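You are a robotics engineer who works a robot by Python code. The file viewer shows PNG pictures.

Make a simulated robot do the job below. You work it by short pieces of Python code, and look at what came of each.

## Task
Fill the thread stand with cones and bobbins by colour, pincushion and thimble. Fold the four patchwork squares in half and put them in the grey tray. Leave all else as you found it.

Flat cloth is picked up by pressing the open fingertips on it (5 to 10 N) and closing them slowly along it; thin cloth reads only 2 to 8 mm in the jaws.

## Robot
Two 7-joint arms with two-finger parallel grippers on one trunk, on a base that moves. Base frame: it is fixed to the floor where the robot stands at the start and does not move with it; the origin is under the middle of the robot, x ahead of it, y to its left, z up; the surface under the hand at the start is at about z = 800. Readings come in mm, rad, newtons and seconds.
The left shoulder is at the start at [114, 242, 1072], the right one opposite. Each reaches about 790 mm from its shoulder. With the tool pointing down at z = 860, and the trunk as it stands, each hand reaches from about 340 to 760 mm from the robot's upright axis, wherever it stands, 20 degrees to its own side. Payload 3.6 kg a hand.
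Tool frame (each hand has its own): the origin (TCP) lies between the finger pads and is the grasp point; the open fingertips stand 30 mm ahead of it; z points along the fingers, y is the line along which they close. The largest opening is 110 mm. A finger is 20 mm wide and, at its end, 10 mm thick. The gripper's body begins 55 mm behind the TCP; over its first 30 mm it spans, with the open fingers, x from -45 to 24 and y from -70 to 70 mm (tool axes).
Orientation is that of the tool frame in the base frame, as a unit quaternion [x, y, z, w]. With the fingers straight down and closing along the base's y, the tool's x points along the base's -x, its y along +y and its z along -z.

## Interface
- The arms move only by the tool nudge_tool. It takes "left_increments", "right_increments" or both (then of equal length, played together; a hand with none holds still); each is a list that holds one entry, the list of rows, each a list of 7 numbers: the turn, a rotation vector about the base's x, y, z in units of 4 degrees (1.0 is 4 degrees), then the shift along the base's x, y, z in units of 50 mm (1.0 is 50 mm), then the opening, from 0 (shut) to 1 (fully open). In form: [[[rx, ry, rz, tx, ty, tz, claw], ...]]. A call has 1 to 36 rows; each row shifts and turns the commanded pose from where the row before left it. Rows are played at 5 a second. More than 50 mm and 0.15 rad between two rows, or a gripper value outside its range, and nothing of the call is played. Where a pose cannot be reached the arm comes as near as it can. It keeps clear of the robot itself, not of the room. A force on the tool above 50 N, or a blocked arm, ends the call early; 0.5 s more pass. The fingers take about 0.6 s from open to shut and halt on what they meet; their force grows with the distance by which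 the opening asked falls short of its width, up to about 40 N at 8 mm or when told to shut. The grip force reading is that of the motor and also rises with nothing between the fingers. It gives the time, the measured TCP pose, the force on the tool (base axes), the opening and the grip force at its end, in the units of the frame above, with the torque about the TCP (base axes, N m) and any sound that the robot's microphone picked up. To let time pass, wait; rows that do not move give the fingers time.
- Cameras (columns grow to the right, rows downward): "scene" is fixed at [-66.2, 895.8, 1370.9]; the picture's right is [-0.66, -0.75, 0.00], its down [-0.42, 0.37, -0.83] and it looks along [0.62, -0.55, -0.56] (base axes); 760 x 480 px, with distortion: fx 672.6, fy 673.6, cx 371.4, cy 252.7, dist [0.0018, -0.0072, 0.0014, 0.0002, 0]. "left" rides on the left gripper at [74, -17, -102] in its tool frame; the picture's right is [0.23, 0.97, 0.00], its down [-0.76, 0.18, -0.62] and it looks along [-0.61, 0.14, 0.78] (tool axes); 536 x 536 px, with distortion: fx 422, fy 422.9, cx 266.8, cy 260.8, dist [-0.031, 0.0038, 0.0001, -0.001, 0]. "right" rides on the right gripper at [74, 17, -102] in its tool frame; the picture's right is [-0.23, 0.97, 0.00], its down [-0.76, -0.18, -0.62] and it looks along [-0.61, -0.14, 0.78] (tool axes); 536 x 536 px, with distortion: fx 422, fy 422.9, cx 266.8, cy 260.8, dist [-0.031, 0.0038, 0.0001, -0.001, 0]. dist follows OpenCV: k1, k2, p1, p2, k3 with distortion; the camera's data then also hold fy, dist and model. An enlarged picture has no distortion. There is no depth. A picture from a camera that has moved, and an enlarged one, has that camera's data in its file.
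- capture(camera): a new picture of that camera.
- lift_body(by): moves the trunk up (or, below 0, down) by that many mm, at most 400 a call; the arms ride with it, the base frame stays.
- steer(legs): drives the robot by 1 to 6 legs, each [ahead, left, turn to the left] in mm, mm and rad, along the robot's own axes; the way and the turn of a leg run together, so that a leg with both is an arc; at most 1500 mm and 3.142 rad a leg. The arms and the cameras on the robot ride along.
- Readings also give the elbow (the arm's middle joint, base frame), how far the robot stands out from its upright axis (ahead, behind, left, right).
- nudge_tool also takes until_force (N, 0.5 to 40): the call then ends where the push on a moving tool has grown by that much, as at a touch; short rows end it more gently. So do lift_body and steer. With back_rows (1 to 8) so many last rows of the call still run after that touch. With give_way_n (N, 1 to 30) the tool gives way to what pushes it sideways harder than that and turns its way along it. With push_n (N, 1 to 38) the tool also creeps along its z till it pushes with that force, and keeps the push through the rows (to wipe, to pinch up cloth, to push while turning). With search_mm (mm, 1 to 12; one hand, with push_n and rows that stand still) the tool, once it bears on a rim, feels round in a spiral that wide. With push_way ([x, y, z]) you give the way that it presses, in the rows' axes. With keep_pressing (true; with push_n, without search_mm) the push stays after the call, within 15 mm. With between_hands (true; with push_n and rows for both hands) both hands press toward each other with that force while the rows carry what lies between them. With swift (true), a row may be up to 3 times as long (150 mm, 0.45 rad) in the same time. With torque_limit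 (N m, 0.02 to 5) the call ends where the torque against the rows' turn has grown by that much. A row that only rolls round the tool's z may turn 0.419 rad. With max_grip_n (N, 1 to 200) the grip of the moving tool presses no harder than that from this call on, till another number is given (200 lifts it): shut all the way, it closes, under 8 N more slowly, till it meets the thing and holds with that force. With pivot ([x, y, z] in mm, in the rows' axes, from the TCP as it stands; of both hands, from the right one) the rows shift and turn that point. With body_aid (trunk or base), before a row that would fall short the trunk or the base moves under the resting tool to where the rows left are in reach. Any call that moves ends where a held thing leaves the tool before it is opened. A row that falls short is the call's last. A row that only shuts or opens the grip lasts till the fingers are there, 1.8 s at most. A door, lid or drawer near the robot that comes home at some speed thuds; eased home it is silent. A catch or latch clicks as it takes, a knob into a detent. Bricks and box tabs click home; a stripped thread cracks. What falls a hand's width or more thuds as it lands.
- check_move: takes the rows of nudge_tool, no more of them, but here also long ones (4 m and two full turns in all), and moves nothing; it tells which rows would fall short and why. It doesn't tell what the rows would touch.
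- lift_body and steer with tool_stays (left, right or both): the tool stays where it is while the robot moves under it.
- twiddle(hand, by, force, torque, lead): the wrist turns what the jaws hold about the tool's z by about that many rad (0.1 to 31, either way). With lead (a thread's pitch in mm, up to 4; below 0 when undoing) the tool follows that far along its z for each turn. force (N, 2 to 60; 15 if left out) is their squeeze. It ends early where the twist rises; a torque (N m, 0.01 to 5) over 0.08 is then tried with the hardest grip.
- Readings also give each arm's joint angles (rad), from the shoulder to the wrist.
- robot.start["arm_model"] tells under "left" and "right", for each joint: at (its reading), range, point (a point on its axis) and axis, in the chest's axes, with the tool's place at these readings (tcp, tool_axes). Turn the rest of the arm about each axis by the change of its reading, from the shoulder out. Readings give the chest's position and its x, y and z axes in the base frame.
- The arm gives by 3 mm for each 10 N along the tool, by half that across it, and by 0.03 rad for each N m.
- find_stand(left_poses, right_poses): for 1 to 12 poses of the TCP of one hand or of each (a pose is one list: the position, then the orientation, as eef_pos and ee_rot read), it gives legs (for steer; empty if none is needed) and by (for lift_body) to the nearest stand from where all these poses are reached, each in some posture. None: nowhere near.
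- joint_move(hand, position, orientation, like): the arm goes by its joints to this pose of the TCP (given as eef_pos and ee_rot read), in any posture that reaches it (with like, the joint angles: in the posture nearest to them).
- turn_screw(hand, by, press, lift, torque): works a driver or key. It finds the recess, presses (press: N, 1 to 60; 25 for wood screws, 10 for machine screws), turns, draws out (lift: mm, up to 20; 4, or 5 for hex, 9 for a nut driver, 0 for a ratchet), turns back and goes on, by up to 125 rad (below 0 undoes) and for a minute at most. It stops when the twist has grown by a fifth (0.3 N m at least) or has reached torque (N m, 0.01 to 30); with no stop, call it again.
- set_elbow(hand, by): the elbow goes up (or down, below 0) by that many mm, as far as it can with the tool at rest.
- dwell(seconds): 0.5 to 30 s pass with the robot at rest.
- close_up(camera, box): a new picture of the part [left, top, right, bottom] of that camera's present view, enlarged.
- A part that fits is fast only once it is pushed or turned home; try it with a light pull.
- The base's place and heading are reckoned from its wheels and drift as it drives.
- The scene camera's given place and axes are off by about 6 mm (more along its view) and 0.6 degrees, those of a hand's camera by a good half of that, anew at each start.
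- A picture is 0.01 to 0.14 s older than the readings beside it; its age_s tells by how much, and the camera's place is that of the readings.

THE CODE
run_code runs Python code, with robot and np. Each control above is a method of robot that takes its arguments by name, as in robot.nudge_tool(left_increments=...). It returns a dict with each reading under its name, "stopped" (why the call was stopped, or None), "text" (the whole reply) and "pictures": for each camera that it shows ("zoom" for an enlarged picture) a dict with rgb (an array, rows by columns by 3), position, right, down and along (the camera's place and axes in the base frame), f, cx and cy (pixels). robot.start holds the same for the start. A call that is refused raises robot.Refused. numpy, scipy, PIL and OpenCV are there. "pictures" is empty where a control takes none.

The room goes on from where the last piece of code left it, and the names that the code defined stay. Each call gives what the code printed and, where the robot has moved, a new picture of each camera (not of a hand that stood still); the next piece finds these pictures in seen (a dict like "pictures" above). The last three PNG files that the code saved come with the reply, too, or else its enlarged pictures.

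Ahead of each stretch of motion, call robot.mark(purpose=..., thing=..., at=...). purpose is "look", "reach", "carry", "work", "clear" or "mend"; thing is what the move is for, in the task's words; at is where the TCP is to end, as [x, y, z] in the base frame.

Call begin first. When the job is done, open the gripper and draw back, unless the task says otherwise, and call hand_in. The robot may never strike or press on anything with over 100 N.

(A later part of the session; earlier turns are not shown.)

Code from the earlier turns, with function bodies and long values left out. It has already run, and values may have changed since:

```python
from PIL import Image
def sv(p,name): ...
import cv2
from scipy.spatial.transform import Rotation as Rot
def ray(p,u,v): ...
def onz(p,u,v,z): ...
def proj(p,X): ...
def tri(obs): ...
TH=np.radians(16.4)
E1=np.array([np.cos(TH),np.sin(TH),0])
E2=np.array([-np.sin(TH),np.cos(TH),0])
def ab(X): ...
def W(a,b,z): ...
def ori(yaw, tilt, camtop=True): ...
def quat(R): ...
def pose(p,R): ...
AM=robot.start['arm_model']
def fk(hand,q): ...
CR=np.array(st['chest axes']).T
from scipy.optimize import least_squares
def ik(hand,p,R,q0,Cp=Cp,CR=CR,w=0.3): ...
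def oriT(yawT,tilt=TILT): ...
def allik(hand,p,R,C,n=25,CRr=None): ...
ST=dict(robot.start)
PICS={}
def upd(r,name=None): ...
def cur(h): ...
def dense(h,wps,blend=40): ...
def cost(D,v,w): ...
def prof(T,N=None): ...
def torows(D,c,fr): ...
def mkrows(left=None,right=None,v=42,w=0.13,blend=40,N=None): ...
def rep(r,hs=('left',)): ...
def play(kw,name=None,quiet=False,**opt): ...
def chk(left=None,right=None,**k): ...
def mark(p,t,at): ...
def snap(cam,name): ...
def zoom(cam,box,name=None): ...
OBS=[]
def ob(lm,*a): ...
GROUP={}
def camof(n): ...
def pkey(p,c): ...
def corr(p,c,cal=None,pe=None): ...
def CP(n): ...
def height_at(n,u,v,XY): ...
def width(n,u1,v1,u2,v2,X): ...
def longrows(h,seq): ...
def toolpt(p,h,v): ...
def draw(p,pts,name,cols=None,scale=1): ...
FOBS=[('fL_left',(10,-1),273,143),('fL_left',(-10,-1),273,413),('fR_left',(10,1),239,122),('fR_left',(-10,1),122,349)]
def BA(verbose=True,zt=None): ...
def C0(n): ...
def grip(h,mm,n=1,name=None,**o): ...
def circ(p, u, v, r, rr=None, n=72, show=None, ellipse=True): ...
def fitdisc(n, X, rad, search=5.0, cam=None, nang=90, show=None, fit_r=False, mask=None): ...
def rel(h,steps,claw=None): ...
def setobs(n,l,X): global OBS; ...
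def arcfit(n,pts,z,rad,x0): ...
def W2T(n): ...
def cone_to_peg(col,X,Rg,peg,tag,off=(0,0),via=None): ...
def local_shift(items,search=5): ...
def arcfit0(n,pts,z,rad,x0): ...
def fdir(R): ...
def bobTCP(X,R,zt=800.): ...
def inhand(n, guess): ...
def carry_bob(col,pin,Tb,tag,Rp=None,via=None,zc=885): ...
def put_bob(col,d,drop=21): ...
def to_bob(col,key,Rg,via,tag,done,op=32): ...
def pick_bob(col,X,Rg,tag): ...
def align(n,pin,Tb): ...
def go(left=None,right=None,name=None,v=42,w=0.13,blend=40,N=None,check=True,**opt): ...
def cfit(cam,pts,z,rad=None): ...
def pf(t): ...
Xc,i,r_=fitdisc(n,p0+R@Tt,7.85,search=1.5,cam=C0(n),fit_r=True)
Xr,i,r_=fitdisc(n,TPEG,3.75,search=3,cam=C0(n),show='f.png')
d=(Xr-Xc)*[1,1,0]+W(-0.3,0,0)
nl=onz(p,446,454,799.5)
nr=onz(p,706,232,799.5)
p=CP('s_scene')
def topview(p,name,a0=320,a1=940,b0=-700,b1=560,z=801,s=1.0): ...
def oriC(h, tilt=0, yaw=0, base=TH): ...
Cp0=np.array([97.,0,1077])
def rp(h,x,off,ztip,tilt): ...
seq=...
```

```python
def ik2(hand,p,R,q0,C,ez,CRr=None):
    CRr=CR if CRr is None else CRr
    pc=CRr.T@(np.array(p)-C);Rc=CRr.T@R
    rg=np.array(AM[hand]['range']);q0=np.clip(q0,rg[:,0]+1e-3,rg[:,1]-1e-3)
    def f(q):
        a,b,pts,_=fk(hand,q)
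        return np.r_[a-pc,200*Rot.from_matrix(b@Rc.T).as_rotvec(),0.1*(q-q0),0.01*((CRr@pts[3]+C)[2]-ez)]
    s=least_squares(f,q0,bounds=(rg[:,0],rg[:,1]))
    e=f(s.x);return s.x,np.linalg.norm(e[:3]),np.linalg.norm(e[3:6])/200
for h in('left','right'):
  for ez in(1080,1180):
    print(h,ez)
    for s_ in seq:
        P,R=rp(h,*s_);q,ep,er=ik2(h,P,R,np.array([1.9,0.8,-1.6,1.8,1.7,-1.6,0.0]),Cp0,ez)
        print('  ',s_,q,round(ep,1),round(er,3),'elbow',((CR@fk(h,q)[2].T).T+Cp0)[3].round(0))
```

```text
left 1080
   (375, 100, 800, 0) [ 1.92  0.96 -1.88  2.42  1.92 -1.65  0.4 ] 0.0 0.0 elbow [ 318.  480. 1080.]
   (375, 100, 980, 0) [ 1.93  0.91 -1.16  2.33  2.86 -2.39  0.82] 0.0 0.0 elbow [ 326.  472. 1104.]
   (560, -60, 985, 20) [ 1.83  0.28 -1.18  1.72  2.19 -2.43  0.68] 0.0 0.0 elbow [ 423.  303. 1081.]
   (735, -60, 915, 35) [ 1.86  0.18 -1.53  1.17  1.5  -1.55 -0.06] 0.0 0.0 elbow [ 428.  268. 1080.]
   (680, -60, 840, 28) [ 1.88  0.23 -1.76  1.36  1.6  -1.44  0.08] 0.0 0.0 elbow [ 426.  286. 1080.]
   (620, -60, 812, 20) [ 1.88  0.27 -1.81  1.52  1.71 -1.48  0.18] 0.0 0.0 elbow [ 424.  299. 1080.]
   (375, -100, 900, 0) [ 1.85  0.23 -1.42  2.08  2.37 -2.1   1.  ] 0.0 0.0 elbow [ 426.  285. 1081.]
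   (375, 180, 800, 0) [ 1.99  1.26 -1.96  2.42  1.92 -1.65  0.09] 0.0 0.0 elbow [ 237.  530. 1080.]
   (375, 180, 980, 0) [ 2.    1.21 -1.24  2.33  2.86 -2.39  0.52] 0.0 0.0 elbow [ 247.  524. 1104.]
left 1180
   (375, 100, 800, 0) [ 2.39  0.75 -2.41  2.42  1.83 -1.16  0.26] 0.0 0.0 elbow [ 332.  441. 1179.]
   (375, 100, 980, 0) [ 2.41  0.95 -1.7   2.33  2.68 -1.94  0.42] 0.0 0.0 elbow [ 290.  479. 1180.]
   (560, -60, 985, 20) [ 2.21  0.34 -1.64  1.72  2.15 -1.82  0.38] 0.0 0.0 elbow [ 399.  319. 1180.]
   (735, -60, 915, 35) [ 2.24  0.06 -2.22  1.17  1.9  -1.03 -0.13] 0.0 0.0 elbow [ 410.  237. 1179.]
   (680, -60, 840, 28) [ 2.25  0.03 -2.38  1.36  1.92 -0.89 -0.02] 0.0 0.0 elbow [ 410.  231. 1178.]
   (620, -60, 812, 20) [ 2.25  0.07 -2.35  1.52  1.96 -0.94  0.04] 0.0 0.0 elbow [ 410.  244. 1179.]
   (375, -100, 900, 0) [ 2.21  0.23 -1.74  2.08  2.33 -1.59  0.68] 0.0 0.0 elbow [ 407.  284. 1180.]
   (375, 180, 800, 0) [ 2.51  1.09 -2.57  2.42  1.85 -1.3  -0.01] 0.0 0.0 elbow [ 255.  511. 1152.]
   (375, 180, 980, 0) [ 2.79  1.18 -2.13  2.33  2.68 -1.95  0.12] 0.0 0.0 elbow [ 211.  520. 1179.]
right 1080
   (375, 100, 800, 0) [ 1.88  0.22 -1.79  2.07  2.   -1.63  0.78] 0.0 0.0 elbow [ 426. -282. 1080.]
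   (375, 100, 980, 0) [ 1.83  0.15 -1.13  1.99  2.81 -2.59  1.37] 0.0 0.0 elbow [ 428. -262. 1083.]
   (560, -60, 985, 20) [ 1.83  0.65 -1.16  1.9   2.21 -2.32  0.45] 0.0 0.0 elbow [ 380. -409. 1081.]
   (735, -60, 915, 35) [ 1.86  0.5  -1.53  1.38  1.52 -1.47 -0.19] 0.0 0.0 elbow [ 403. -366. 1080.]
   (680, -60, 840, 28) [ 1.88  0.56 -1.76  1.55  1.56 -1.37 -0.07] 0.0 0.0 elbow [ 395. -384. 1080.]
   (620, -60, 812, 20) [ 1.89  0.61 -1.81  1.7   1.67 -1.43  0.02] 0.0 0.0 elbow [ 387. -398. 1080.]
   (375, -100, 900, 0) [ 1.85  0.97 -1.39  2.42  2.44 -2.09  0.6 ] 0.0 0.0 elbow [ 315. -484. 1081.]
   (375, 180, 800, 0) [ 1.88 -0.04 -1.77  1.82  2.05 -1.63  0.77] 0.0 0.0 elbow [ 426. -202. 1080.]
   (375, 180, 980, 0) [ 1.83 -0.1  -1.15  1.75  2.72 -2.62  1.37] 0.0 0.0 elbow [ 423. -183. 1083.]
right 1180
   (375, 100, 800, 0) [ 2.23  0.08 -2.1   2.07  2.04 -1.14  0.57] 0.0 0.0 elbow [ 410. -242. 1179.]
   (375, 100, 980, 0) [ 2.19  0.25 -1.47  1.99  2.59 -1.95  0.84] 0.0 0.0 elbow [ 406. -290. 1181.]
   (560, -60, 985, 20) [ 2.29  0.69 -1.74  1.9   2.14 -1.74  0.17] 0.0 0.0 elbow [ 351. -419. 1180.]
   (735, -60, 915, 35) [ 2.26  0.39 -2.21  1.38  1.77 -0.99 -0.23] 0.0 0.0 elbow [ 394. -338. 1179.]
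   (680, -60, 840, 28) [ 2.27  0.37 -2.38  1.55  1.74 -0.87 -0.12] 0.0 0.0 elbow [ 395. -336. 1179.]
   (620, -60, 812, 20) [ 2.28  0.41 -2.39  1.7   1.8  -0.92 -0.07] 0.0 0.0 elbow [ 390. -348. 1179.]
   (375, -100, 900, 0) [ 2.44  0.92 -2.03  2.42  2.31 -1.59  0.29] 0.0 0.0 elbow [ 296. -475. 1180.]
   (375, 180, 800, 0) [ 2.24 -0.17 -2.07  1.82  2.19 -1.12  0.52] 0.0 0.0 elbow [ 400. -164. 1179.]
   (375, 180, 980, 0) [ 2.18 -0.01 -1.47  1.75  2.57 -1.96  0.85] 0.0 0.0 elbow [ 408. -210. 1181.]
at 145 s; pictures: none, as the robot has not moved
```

```python
p0,R=cur('left')
TH=np.radians(17.0);E1=np.array([np.cos(TH),np.sin(TH),0]);E2=np.array([-np.sin(TH),np.cos(TH),0])
p=CP('s_scene');CL={}
for nme,pts in dict(pink=[(266,385),(377,278),(546,338),(462,479)],orange=[(389,265),(467,197),(612,241),(551,327)],purple=[(472,191),(524,141),(653,170),(615,230)],white=[(529,133),(574,97),(687,122),(654,163)]).items():
    CL[nme]=np.array([ab(onz(p,u,v,801))[:2] for u,v in pts]);print(nme,CL[nme].round(0).tolist(),CL[nme].mean(0))
def basepose():
    x,y,hd=ST['robot x, y, heading'];return np.array([x,y,0.]),hd
def leg_to(a,b,hd=None):
    B,h0=basepose();hd=TH if hd is None else hd;d=Rot.from_euler('z',-h0).apply(W(a,b,0)-B);return [float(d[0]),float(d[1]),float(hd-h0)]
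B,h0=basepose();print('base',ab(B),leg_to(106,-32))
c=CL['orange'].mean(0)
def relpose(h,a,b,z,ba,bb,tilt=0):
    B,h0=basepose();return B+Rot.from_euler('z',h0).apply([a-ba,b-bb,z]),oriC(h,tilt,0,h0)
PL,RL=relpose('left',c[0]+2,c[1]+103,950,106,-32);PR,RR=relpose('right',c[0]+2,c[1]-103,950,106,-32)
mark('clear','thimble',p0+[0,0,50])
grip('left',30,quiet=True)
mark('reach','orange patchwork square',W(c[0],c[1]+103,950))
go(left=[(p0+[0,0,55]-10*fdir(R),R,30),(PL,RL,44)],right=[(PR,RR,44)],blend=30,max_grip_n=200)
print(ST['left_elbow'],ST['right_elbow'],ST['stands out'])
```

```text
pink [[613.0, 459.0], [616.0, 210.0], [367.0, 206.0], [363.0, 456.0]] [489.98 332.38]
orange [[619.0, 173.0], [611.0, -75.0], [361.0, -67.0], [369.0, 182.0]] [489.83  53.01]
purple [[613.0, -99.0], [615.0, -347.0], [365.0, -352.0], [366.0, -102.0]] [ 489.62 -224.89]
white [[621.0, -389.0], [609.0, -640.0], [358.0, -624.0], [370.0, -383.0]] [ 489.48 -508.87]
base [ 84.54 -36.09   0.  ] [19.303780751391457, 10.228276502103563, 0.29870597283903605]
t 148.7 stopped None
left ab [508.5  29.6 949.9] xyz [477.6, 177.0, 949.9] F [0.0, -0.2, -0.1] open 43.1 grip 0.1 q [ 2.12  0.91 -1.61  2.35  2.44 -1.92  0.49]
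right ab [ 448.2 -167.1  950.6] xyz [477.5, -28.7, 950.6] F [0.1, -0.4, -0.5] open 42.8 grip 0.1 q [ 1.98  0.3  -1.47  2.06  2.42 -2.    0.86]
[411.7, 459.1, 1130.2] [506.9, -316.1, 1119.1] [480.0, 300.0, 530.0, 360.0]
at 149 s; pictures: scene, right, left
```

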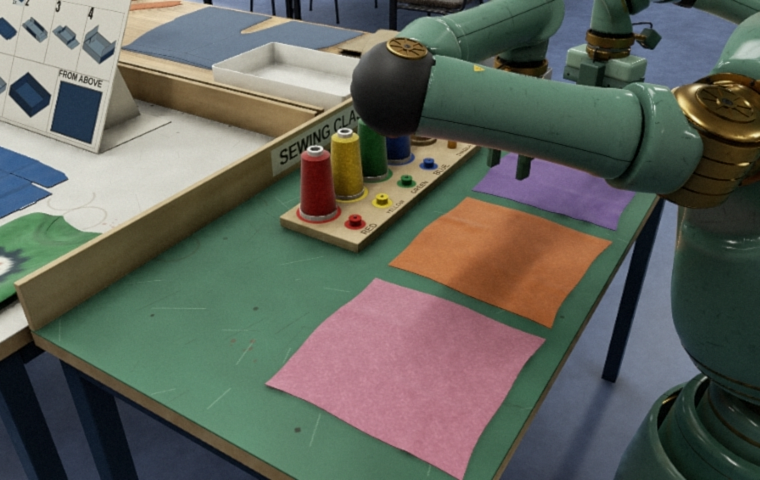

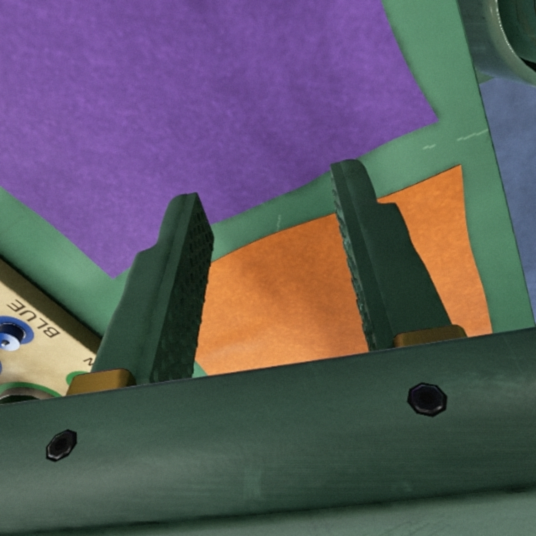

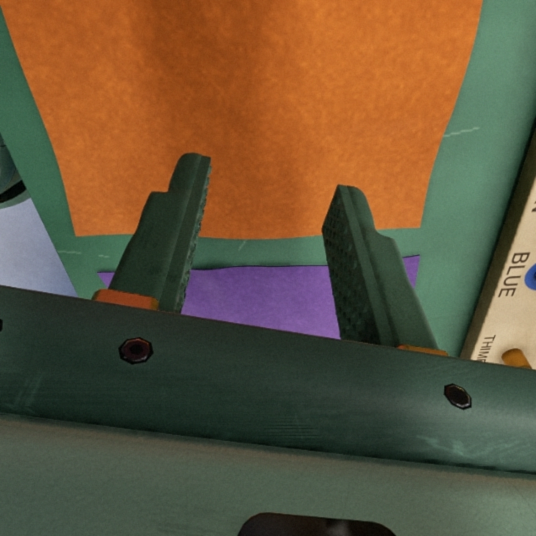

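```python
def drive(a,b,**o):
    l=leg_to(a,b);t=l[2]
    if abs(t)>0.02:
        d=Rot.from_euler('z',-t/2).apply([l[0],l[1],0]);l=[float(d[0]),float(d[1]),t]
    r=upd(robot.steer(legs=[l],**o));B,h=basepose();print('stopped',r['stopped'],'base',ab(B)[:2],'heading',round(np.degrees(h),2),'t',r['t']);rep(r,('left','right'));return r
r=drive(106,-32)
snap('left','hov_o');snap('right','hov_o')
topview(C0('hov_o_left'),'a.png',330,700,-150,250,s=1.5);topview(C0('hov_o_right'),'b.png',330,700,-150,250,s=1.5);
```

```text
stopped None base [107.35 -30.94] heading 16.96 t 150.0
t 150.0 stopped None
left ab [492.7 153.6 949.8] xyz [426.3, 290.9, 949.8] F [0.1, -0.1, 0.0] open 43.1 grip 0.0 q [ 2.12  0.91 -1.61  2.35  2.44 -1.92  0.49]
right ab [491.5 -51.6 950.4] xyz [485.1, 94.3, 950.4] F [0.6, -0.3, -0.6] open 42.8 grip 0.0 q [ 1.98  0.29 -1.47  2.06  2.42 -1.99  0.87]
at 150 s; pictures: scene, right, left, a.png, b.png
```

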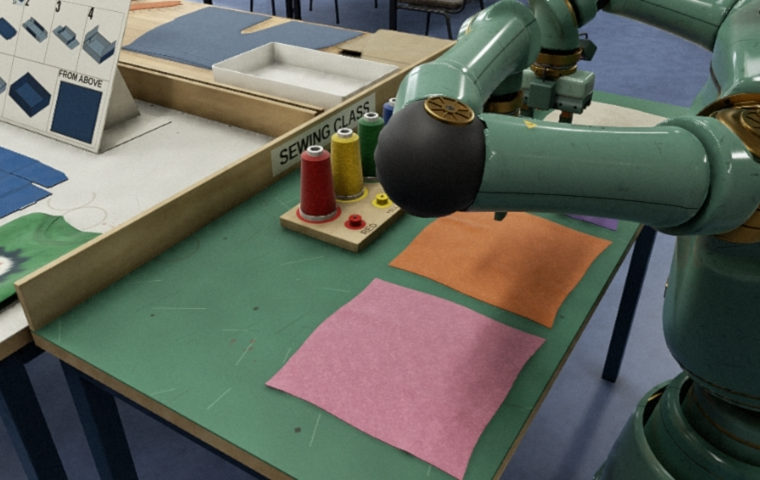

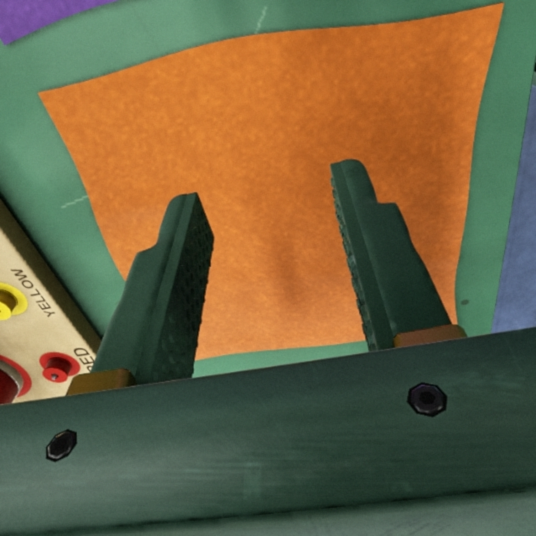

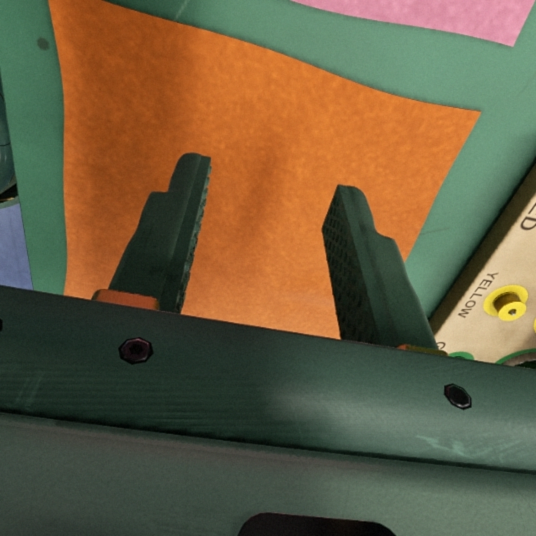

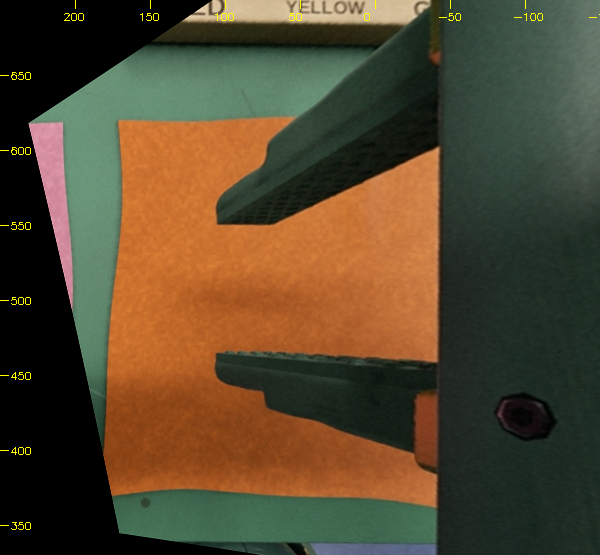

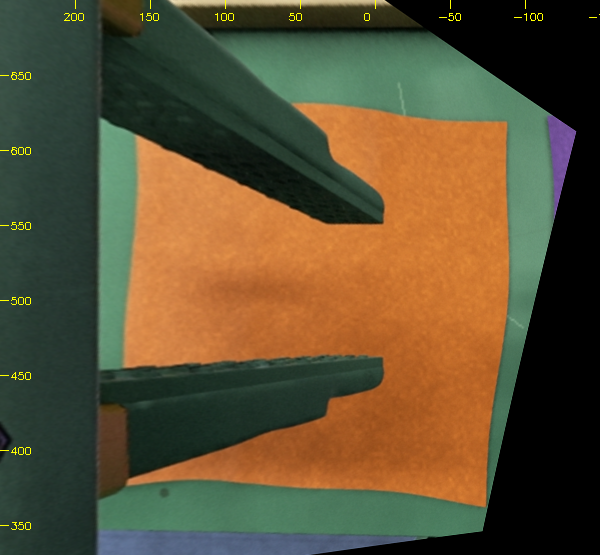

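```python
def crop(p,box,s,name):
    im=np.array(p['rgb']).astype('uint8')[box[1]:box[3],box[0]:box[2]];im=cv2.resize(im,None,fx=s,fy=s,interpolation=cv2.INTER_CUBIC)
    im=np.clip((im/255.)**0.7*255,0,255).astype('uint8');Image.fromarray(im).save(name)
crop(PICS['drive1_right'],(80,195,150,275),7,'a.png');crop(PICS['drive1_right'],(415,125,485,205),7,'b.png')
q=PICS['drive1_right'];print([proj(q,toolpt(q,'right',(x,y*1.027,30))) for x in(10,-10) for y in(-55,55)]);q=C0('drive1_right');print([proj(q,toolpt(q,'right',(x,y*1.027,30))) for x in(10,-10) for y in(-55,55)])
```

```text
[array([109.19, 202.58]), array([431.14, 134.44]), array([132.28, 246.09]), array([430.75, 187.96])]
[array([107.36, 213.44]), array([432.89, 145.55]), array([130.73, 256.82]), array([432.39, 198.91])]
at 150 s; pictures: a.png, b.png
```

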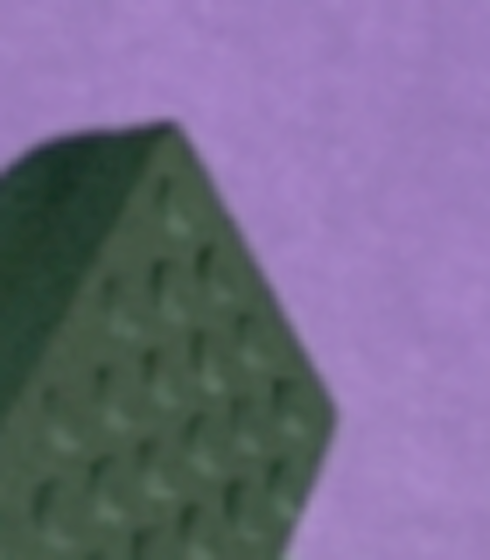

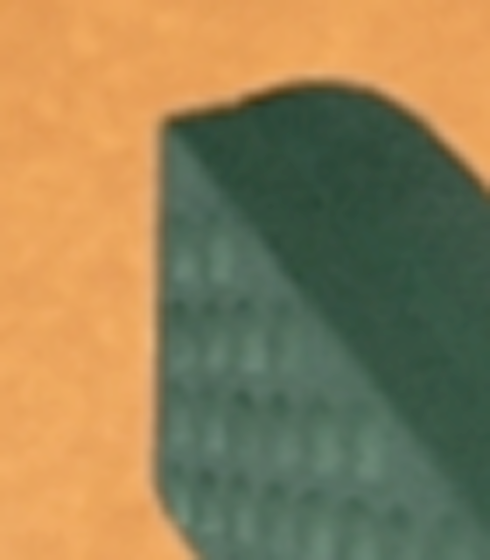

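```python
FOBS+= [('drive1_right',(10,-1),104.6,211.4),('drive1_right',(-10,-1),128.0,253.9),('drive1_right',(10,1),437.6,141.4),('drive1_right',(-10,1),436.7,194.9)]
ob('orB','hov_o_right',38,93);ob('orC','hov_o_right',503,3.5);ob('orA','hov_o_left',480.5,111.5);ob('pinkB','hov_o_left',513.5,46)
ob('spot3','hov_o_left',42.5,43.5,'hov_o_right',465,302);GROUP['spot3']='table'
ob('puD','gr_r_right',280,98);ob('puC','gr_r_right',388,302) if False else None
OBS[:]=[o for o in OBS if not(o[0]=='puD' and o[1]=='gr_r_right')];ob('puC','gr_r_right',280,98);ob('puB','gr_r_right',388,302)
BA()
def clothmask(im,col):
    hsv=cv2.cvtColor(cv2.GaussianBlur(im,(0,0),1),cv2.COLOR_RGB2HSV).astype(int);H,Sx,V=hsv[...,0],hsv[...,1],hsv[...,2]
    if col=='orange': m=(H<19)&(Sx>95)&(V>50)
    if col=='purple': m=(H>122)&(H<150)&(Sx>60)&(V>40)
    if col=='pink': m=((H>155)|(H<3))&(Sx>40)&(V>50)
    if col=='white': m=(Sx<75)&(V>105)&((H<50)|(Sx<25))
    return m
def outline(cam,col,c,z=801):
    a0,a1,b0,b1=c[0]-160,c[0]+160,c[1]-150,c[1]+150
    im=topview(cam,None,a0,a1,b0,b1,z,2.0);m=clothmask(im,col).astype('uint8')
    nl,lab,stt,_=cv2.connectedComponentsWithStats(m);m=lab==(1+np.argmax(stt[1:,4]))
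    out=[]
    for db in(110,80,40,0,-40,-80,-110):
        j=int((b1-(c[1]+db))*2);w=np.where(m[:,j])[0]
        if len(w): out.append((db,round(a1-w[-1]/2-.25,1),round(a1-w[0]/2+.25,1)))
    print('  near/far by b:',[(d,float(x),float(y),round(float(x+y)/2,1)) for d,x,y in out if y-x>235])
    i=int((a1-c[0])*2);w=np.where(m[i])[0];print('  left/right at middle:',round(b1-w[0]/2,1),round(b1-w[-1]/2,1))
for nme,cam in(('scene',CP('s_scene')),('left',C0('hov_o_left')),('right',C0('hov_o_right'))):
    print(nme);outline(cam,'orange',c)
```

```text
cost 41.7 GZ {'table': 801.2, 'bob': 811.0, 'cone': 908.5, 'stand': 819.5} {'left': array([ 1.49, -0.02]), 'right': array([1.53, 0.01])}
scene [-3.39  3.06 12.3 ] [ 0.4  -0.52 -0.26]
left [-0.66  1.68 -2.68] [ 0.09 -0.13 -0.02]
right [-0.76 -3.07  4.7 ] [0.12 0.23 0.01]
left [ 272.  438. 1173.] [ 1.69 -1.05  0.82] [ 0.1  -0.18 -0.27]
left [ 364.  427. 1173.] [0.32 0.05 0.43] [ 0.02 -0.29 -0.26]
left [ 389.  357. 1051.] [ 0.56  0.09 -0.37] [-0.02 -0.04  0.21]
left [ 490.  560. 1104.] [-0.29 -1.05  0.93] [ 0.27 -0.08  0.15]
left [ 537.  592. 1006.] [0.47 0.02 0.31] [-0.   -0.05  0.01]
left [ 611.  468. 1091.] [0.16 0.04 1.03] [ 0.03 -0.14  0.17]
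left [ 629.  676. 1090.] [-0.74 -0.12 -0.42] [0.04 0.03 0.04]
left [660. 579. 990.] [-0.22  0.18 -0.03] [ 0.01  0.01 -0.  ]
left [ 702.  521. 1090.] [-0.34  0.44 -0.03] [0.03 0.04 0.02]
left [ 711.  368. 1026.] [ 1.24 -0.29  0.21] [-0.03 -0.09  0.04]
left [ 712.  369. 1110.] [ 0.98 -0.1   0.71] [-0.05 -0.11  0.07]
left [ 779.  136. 1109.] [ 1.11 -1.    0.74] [-0.06 -0.11  0.17]
left [ 779.  140. 1026.] [ 1.02 -0.44 -0.23] [-0.04 -0.08 -0.02]
right [ 277.   35. 1140.] [-1.54 -0.08 -0.63] [0.04 0.23 0.03]
right [ 346. -212. 1141.] [-0.87  0.07 -0.09] [0.01 0.1  0.14]
right [ 367.   25. 1140.] [-1.49 -0.07 -1.03] [ 0.07  0.32 -0.01]
right [ 490.   18. 1052.] [-3.61  3.85 -1.35] [0.41 0.5  0.15]
bad []
scene
  near/far by b: [(110, 372.1, 622.1, 497.1), (80, 375.6, 621.6, 498.6), (40, 374.1, 623.6, 498.9), (0, 371.6, 625.6, 498.6), (-40, 371.1, 622.1, 496.6), (-80, 367.1, 615.1, 491.1), (-110, 362.6, 613.6, 488.1)]
  left/right at middle: 176.0 -79.5
left
  near/far by b: [(110, 371.1, 620.1, 495.6), (80, 374.1, 619.1, 496.6), (40, 372.1, 621.1, 496.6)]
  left/right at middle: 176.5 -43.0
right
  near/far by b: [(0, 376.1, 630.6, 503.4), (-40, 375.1, 627.6, 501.4), (-80, 371.6, 621.1, 496.4), (-110, 366.1, 618.6, 492.4)]
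  left/right at middle: 167.5 -84.5
at 150 s; pictures: none, as the robot has not moved
```

```python
PL=W(497.5,154.5,835);PR=W(495.7,-62.5,835)
mark('reach','orange patchwork square',PL-[0,0,5])
go(left=[(PL,oriC('left',0,-2,TH),44)],right=[(PR,oriC('right',0,-2,TH),44)],v=30)
def both(rows): return dict(left_increments=[rows],right_increments=[rows])
r=play(both([[0,0,0,0,0,0,0.4]]*4),push_n=7);print(r['text'][-500:])
```

```text
t 151.6 stopped None
left ab [497.8 153.5 834.7] xyz [431.2, 292.3, 834.7] F [0.1, -0.3, -0.1] open 43.1 grip 0.1 q [ 1.78  0.9  -1.69  2.35  1.99 -1.79  0.41]
right ab [495.6 -63.4 835.4] xyz [492.5, 84.3, 835.4] F [0.4, -0.4, -0.8] open 42.8 grip 0.0 q [ 1.69  0.34 -1.58  2.09  2.04 -1.93  0.84]
t 152.6 stopped None
left ab [497.4 153.4 829.6] xyz [430.8, 292.1, 829.6] F [-0.1, 1.0, 10.4] open 43.1 grip 0.1 q [ 1.76  0.9  -1.69  2.34  1.97 -1.78  0.4 ]
right ab [495.4 -63.8 831.6] xyz [492.4, 83.8, 831.6] F [-0.2, -1.4, 8.1] open 42.8 grip 0.1 q [ 1.68  0.34 -1.59  2.09  2.03 -1.93  0.84]
ce: 0.1
right_joint angles: [1.679, 0.335, -1.59, 2.089, 2.026, -1.93, 0.84]
right_elbow: [598.0, -185.0, 1022.9]
left joints allow a turn about the tool's z of: [3.84, -2.618]
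right joints allow a turn about the tool's z of: [3.316, -4.189]
trunk travel left (down, up): [-190.0, 573.0]
robot x, y, heading: [111.7, 1.8, 0.294]
stands out: [480.0, 320.0, 530.0, 370.0]
chest position: [200.5, 26.4, 1076.7]
chest axes: [[0.9246, 0.2757, -0.2628], [-0.2857, 0.9583, 0.0002], [0.2519, 0.0749, 0.9649]]
at 153 s; pictures: scene, right, left
```

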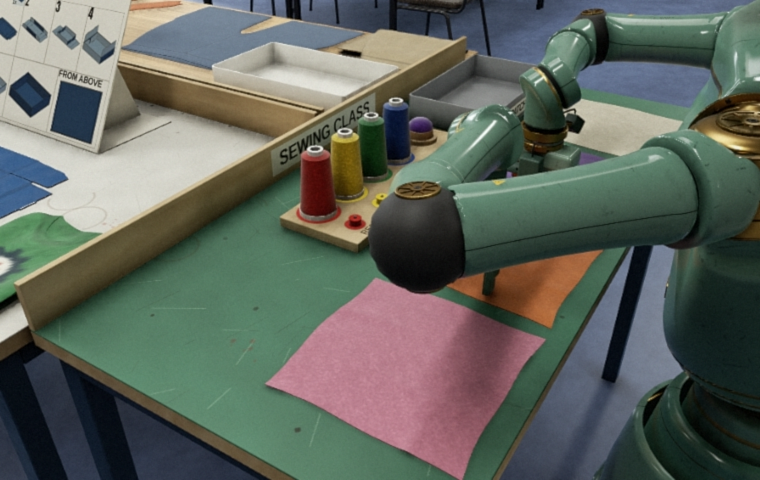

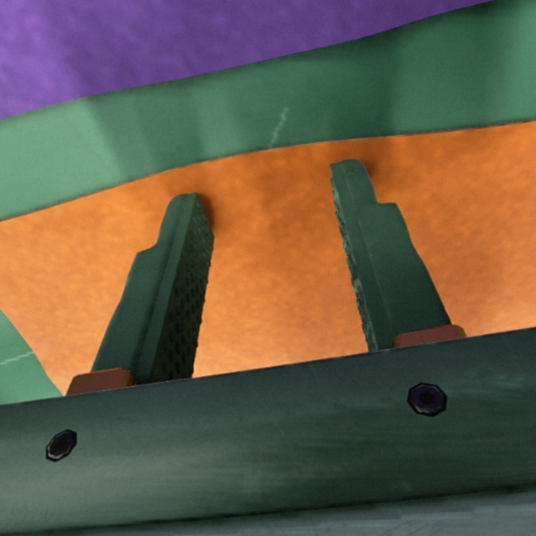

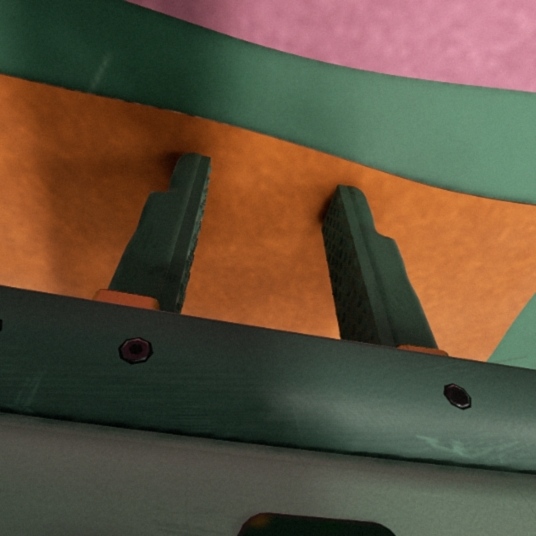

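```python
mark('work','orange patchwork square',cur('left')[0])
r=play(both([[0,0,0,0,0,0,float(x)] for x in np.r_[np.linspace(0.36,0,10),0]]),push_n=7)
```

```text
t 157.0 stopped None
left ab [498.8 153.5 830.1] xyz [432.1, 292.6, 830.1] F [2.8, -0.5, 6.3] open 2.8 grip 40.4 q [ 1.76  0.91 -1.69  2.35  1.96 -1.78  0.4 ]
right ab [495.7 -63.6 831.6] xyz [492.6, 84.1, 831.6] F [1.0, 0.9, 8.5] open 2.2 grip 39.2 q [ 1.68  0.34 -1.59  2.09  2.02 -1.92  0.84]
at 157 s; pictures: scene, right, left
```

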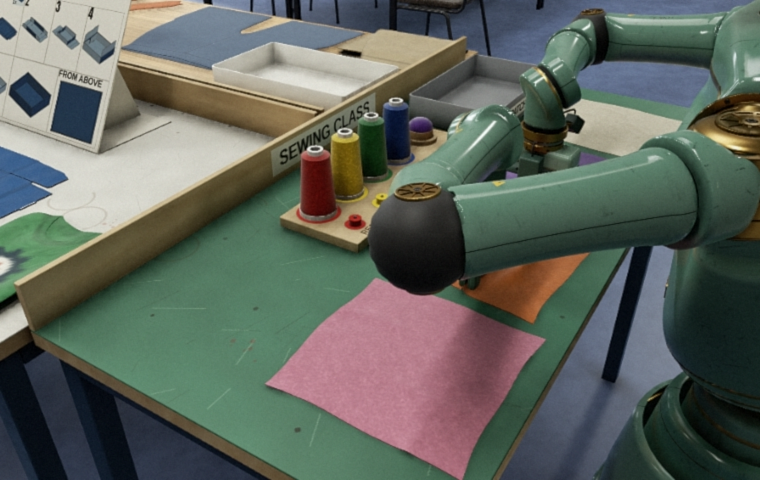

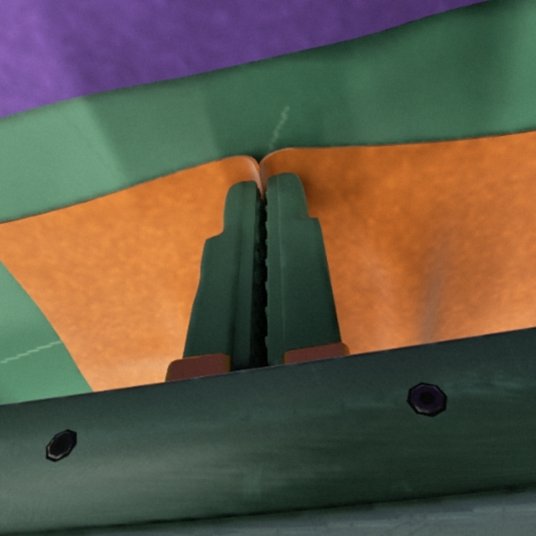

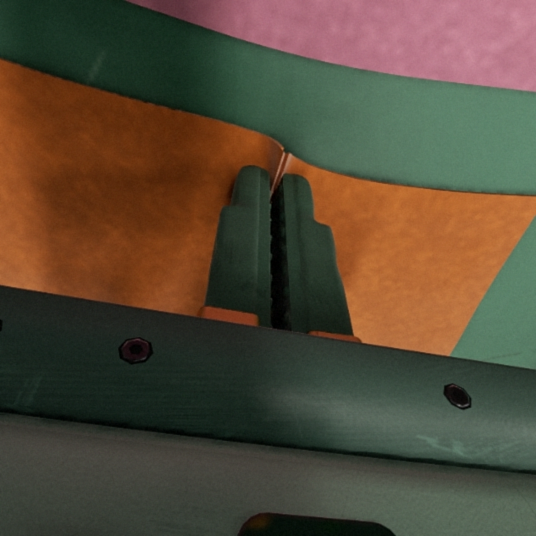

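```python
zoom('left',[215,115,345,245]);zoom('right',[200,120,330,250]);
```

```text
at 157 s; pictures: 223_zoom.png, 224_zoom.png
```

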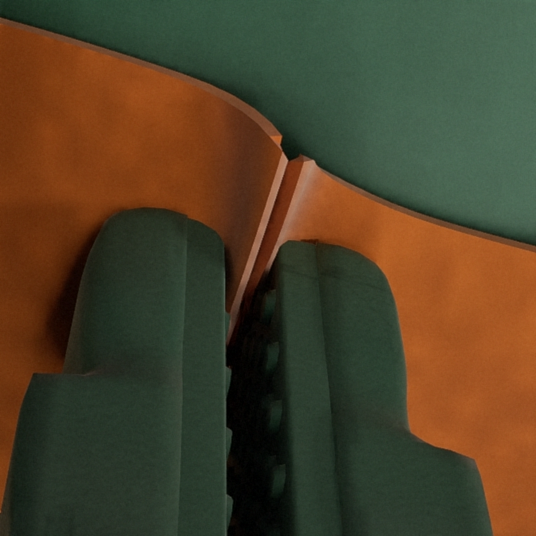

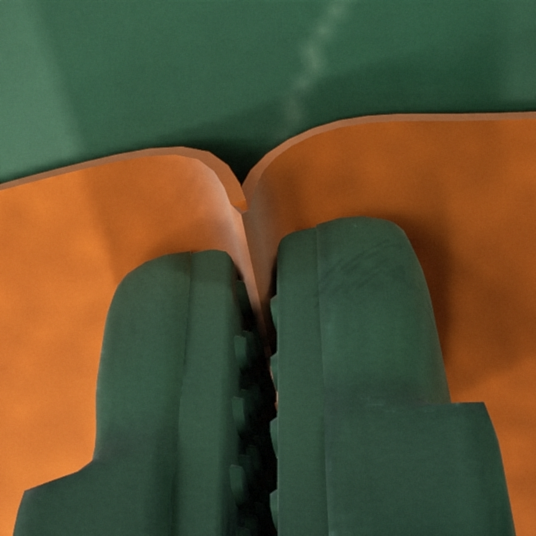

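```python
def tips(h): p,R=cur(h);return p+30*R[:,2]
def two(seq,span,yaw=0,dl=(0,0,0),dr=(0,0,0)):
    # seq of (a,b,ztip,tilt[,claw]) for the middle between the fingertips
    out={}
    for h,s,dd in(('left',1,dl),('right',-1,dr)):
        w=[]
        for x in seq:
            R=oriC(h,x[3],yaw,TH);P=W(x[0],x[1],x[2])+s*span/2*Rot.from_euler('z',np.radians(yaw)).apply(E2)+W(*dd)-30*R[:,2]
            w.append((P,R,x[4] if len(x)>4 else None))
        out[h]=w
    return out
tl,tr=ab(tips('left')),ab(tips('right'));span=np.linalg.norm((tl-tr)[:2]);m=(tl+tr)/2;print(tl,tr,span,m)
DL=(-2,0,-0.7);DR=(2,0,0.7)
wp=two([(m[0],m[1],905,0),(545,m[1],985,12)],span-3,0,DL,DR)
mark('work','orange patchwork square',wp['left'][-1][0])
go(**wp,v=28,blend=40);print(ST['left_elbow'],ST['right_elbow'])
```

```text
[498.97 153.4  800.1 ] [495.82 -63.41 801.6 ] 216.83571281655648 [497.4   45.   800.85]
t 159.9 stopped None
left ab [ 535.2  152.5 1011. ] xyz [467.2, 302.3, 1011.0] F [0.3, -0.6, -0.1] open 2.8 grip 40.0 q [ 2.25  0.89 -1.55  2.26  2.44 -1.99  0.48]
right ab [ 540.4  -61.5 1012.4] xyz [534.8, 99.2, 1012.4] F [-0.1, 0.3, -0.4] open 2.2 grip 40.0 q [ 2.14  0.32 -1.45  1.98  2.41 -2.06  0.79]
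[280.1, 535.0, 1161.2] [586.9, -184.9, 1166.9]
at 160 s; pictures: scene, right, left
```

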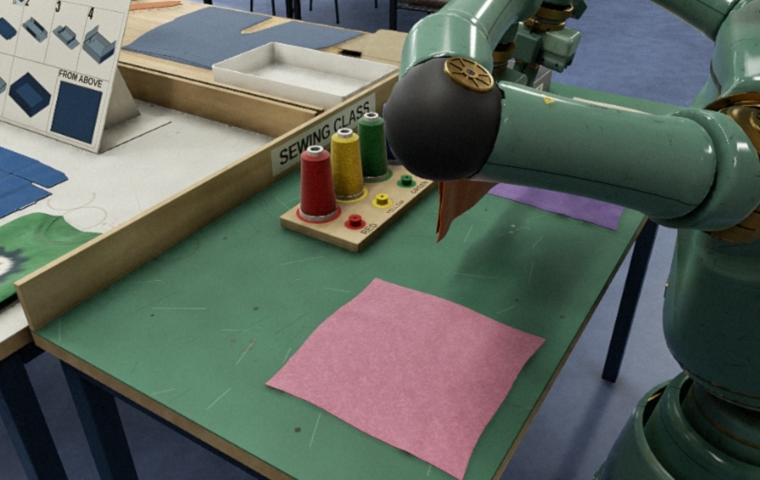

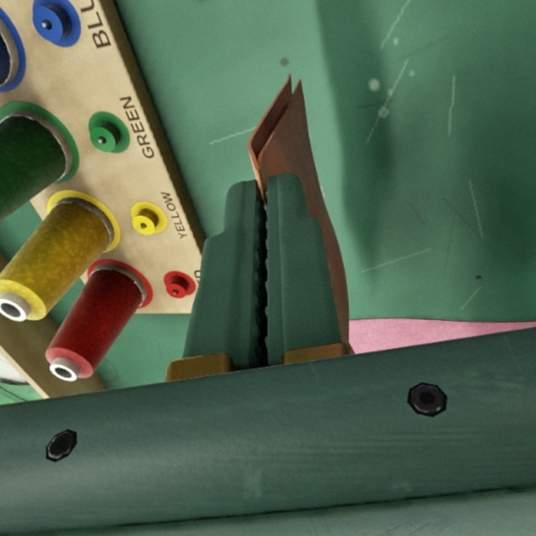

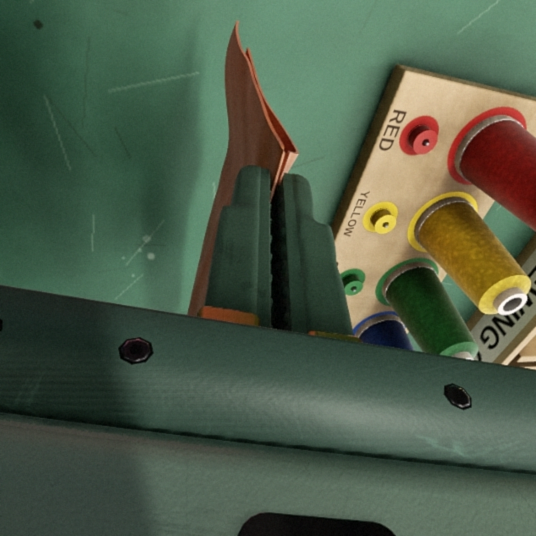

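```python
mark('carry','orange patchwork square',W(740,-375,850))
r=drive(106,-395)
snap('left','tray_o');snap('right','tray_o')
zoom('scene',[390,20,630,200],'ztray_o_scene')
topview(C0('tray_o_left'),'a.png',480,940,-720,-220,z=858,s=1.3);topview(C0('tray_o_right'),'b.png',480,940,-720,-220,z=858,s=1.3);sv(PICS['ztray_o_scene'],'c.png')
```

```text
stopped None base [ 106.19 -398.98] heading 16.9 t 162.9
t 162.9 stopped None
left ab [ 533.  -213.6 1010.8] xyz [572.1, -48.4, 1010.8] F [0.2, -0.6, -0.1] open 2.8 grip 39.5 q [ 2.25  0.88 -1.55  2.26  2.44 -1.99  0.48]
right ab [ 539.6 -427.7 1012.2] xyz [641.1, -251.2, 1012.2] F [0.2, 0.3, -0.7] open 2.2 grip 39.4 q [ 2.14  0.32 -1.45  1.98  2.41 -2.06  0.79]
at 163 s; pictures: scene, right, left, a.png, b.png, c.png
```

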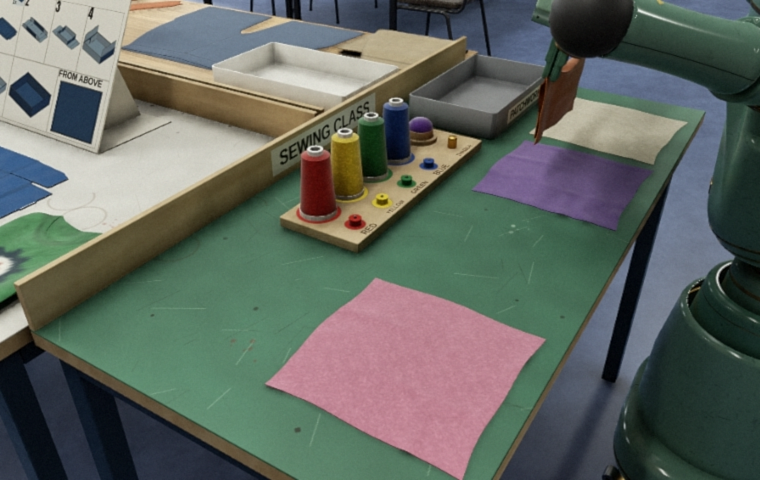

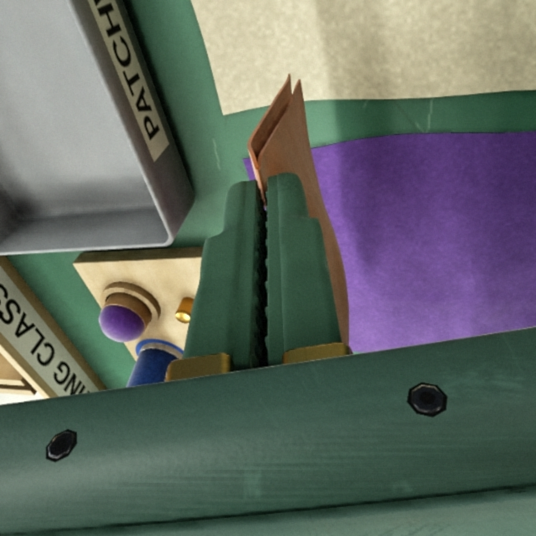

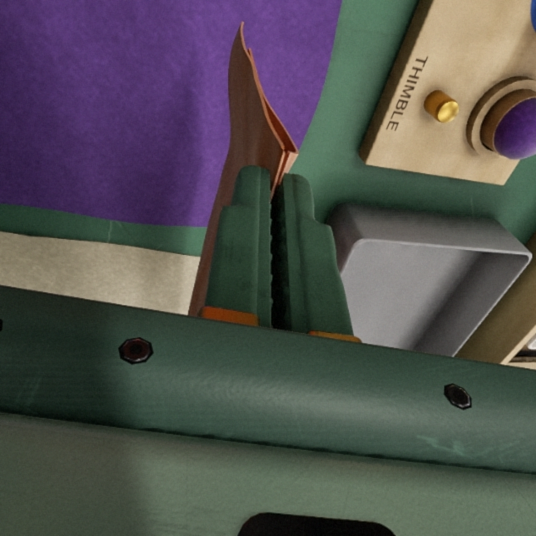

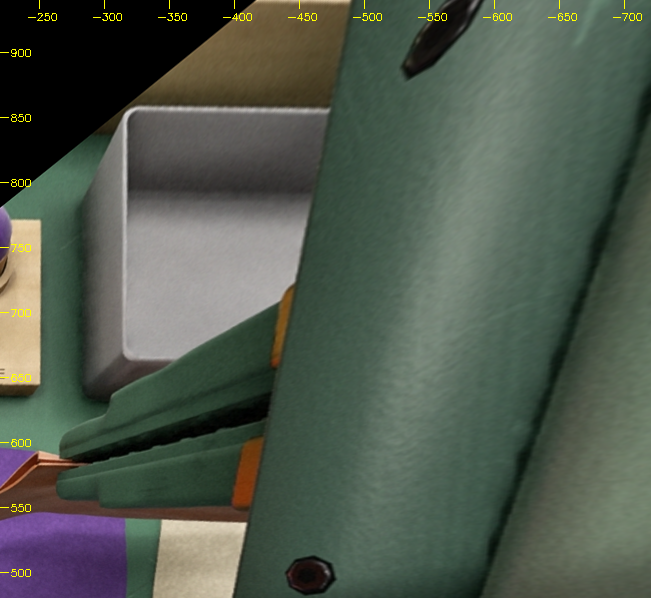

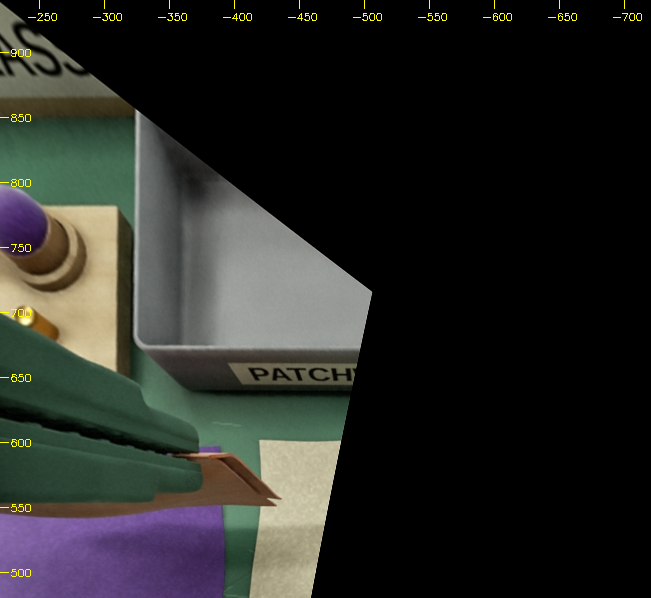

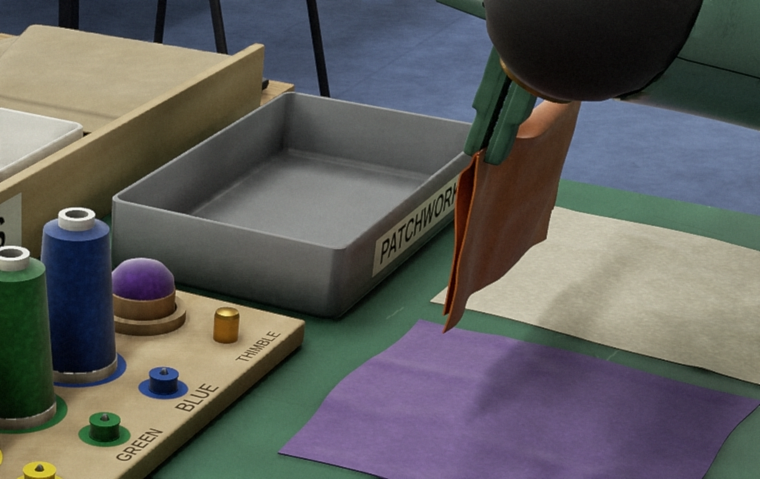

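```python
print(ab(tips('left')),ab(tips('right')))
for (u,v),(u2,v2) in[((445,333),(242,22)),((444,316),(250,49))]:
    X,e=tri([(CP('ztray_o_scene'),u,v),(C0('tray_o_left'),u2,v2)]);print('left corner',ab(X),e)
X,e=tri([(CP('ztray_o_scene'),546,239),(C0('tray_o_right'),300,80)]);print('right corner',ab(X),e)
tl,tr=ab(tips('left')),ab(tips('right'));span=np.linalg.norm((tl-tr)[:2]);print(span)
DL=(-3.3,0,-0.7);DR=(3.3,0,0.7);TB=-480
wp1=two([(640,-450,990,20),(790,TB,985,32),(846,TB,940,35)],214,0,DL,DR)
chk(**wp1,v=32,blend=60)
```

```text
[ 538.8  -213.51  981.38] [ 545.77 -427.8   982.83]
left corner [ 538.34 -176.87  876.62] [1.0598177147341494, 1.059817714734028]
left corner [ 543.67 -186.93  883.34] [1.2028194200446858, 1.2028194200445257]
right corner [ 552.47 -430.12  852.69] [0.536660106113583, 0.5366601061137046]
214.39717171012825
every row is in reach
at 163 s; pictures: scene
```

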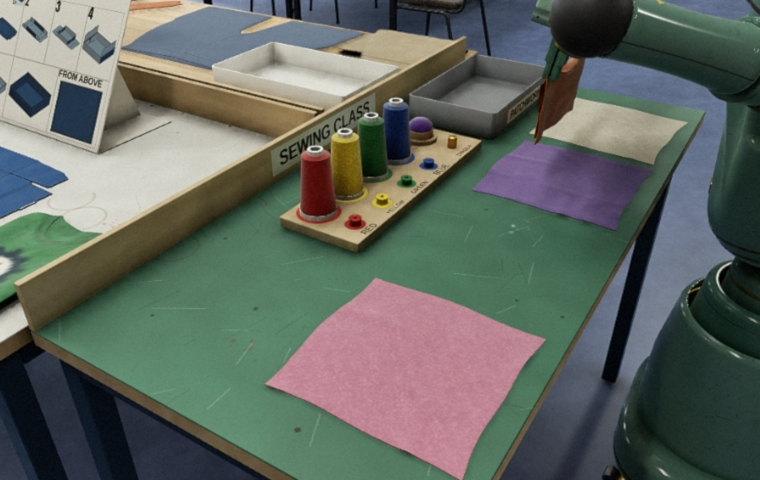

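```python
wp1=two([(640,-455,995,20),(800,TB,992,33),(835,TB,930,35)],214,0,DL,DR)
mark('carry','orange patchwork square',two([(735,TB,815,30)],214,0,DL,DR)['left'][0][0])
go(**wp1,v=32,blend=[70,40]);print(ST['left_elbow'],ST['right_elbow'])
zoom('scene',[390,10,570,150]);
```

```text
t 167.1 stopped None
left ab [ 815.2 -373.   954.4] xyz [888.6, -118.4, 954.4] F [0.1, -0.2, 0.0] open 2.8 grip 40.8 q [ 1.88  0.14 -1.5   1.16  1.53 -1.6  -0.03]
right ab [ 820.2 -585.9  956.1] xyz [955.7, -320.5, 956.1] F [0.2, 0.1, -0.5] open 2.2 grip 40.0 q [ 1.67  0.5  -1.15  1.39  1.45 -1.73 -0.25]
[550.1, 18.1, 1085.9] [705.1, -589.0, 1034.0]
at 167 s; pictures: scene, right, left, 237_zoom.png
```

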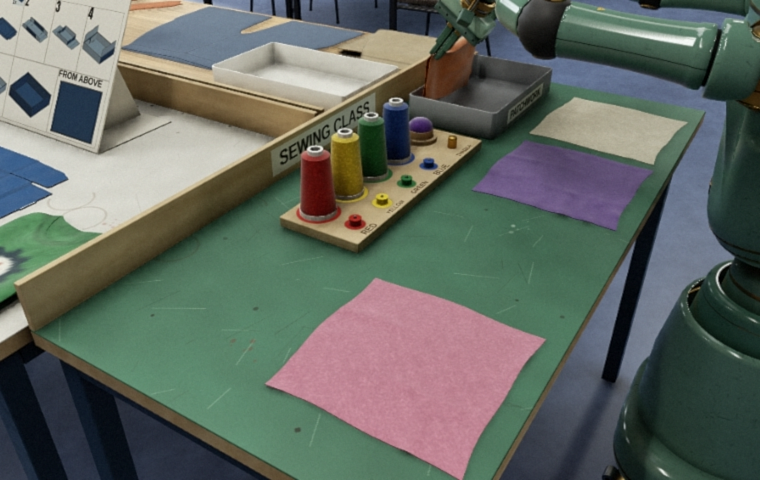

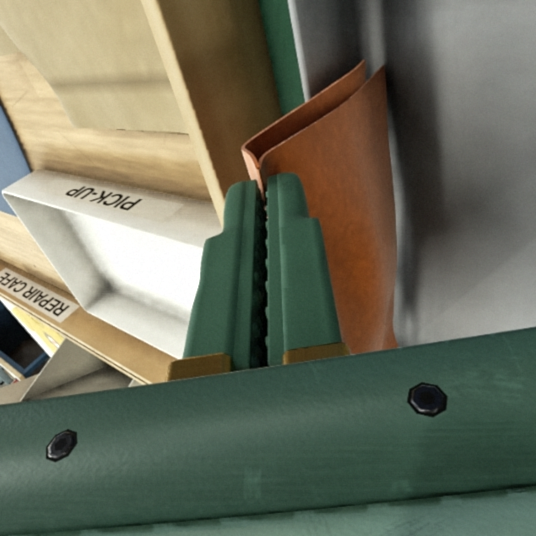

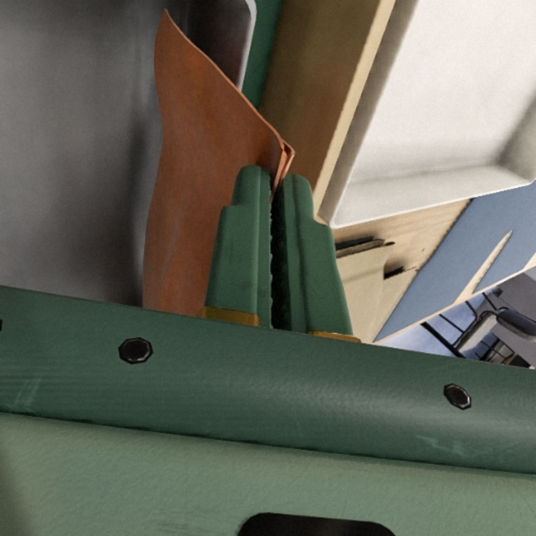

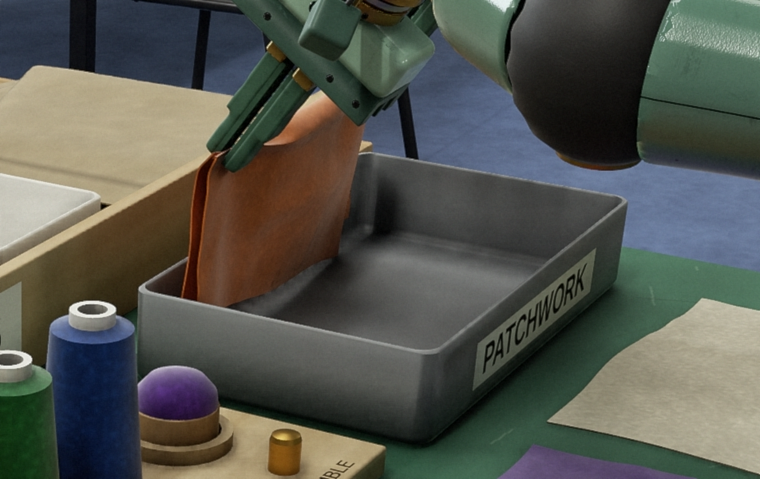

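```python
wp2=two([(833,TB,918,35),(808,TB,890,34),(770,TB,845,32),(734,TB,817,30)],214,0,DL,DR)
go(**wp2,v=14,blend=15);print(ST['left_elbow'],ST['right_elbow'])
zoom('scene',[390,10,570,150]);
```

```text
t 170.7 stopped None
left ab [ 714.9 -372.9  841.5] xyz [792.7, -147.6, 841.5] F [0.3, -0.4, 0.2] open 2.8 grip 40.0 q [ 1.72  0.28 -1.62  1.61  1.43 -1.65  0.34]
right ab [ 722.  -587.8  843.4] xyz [862.3, -351.0, 843.4] F [-0.4, 0.3, -0.6] open 2.2 grip 39.8 q [ 1.43  0.7  -1.24  1.81  1.36 -1.72  0.  ]
[531.1, 57.1, 1034.0] [678.1, -652.0, 978.1]
at 171 s; pictures: scene, right, left, 241_zoom.png
```

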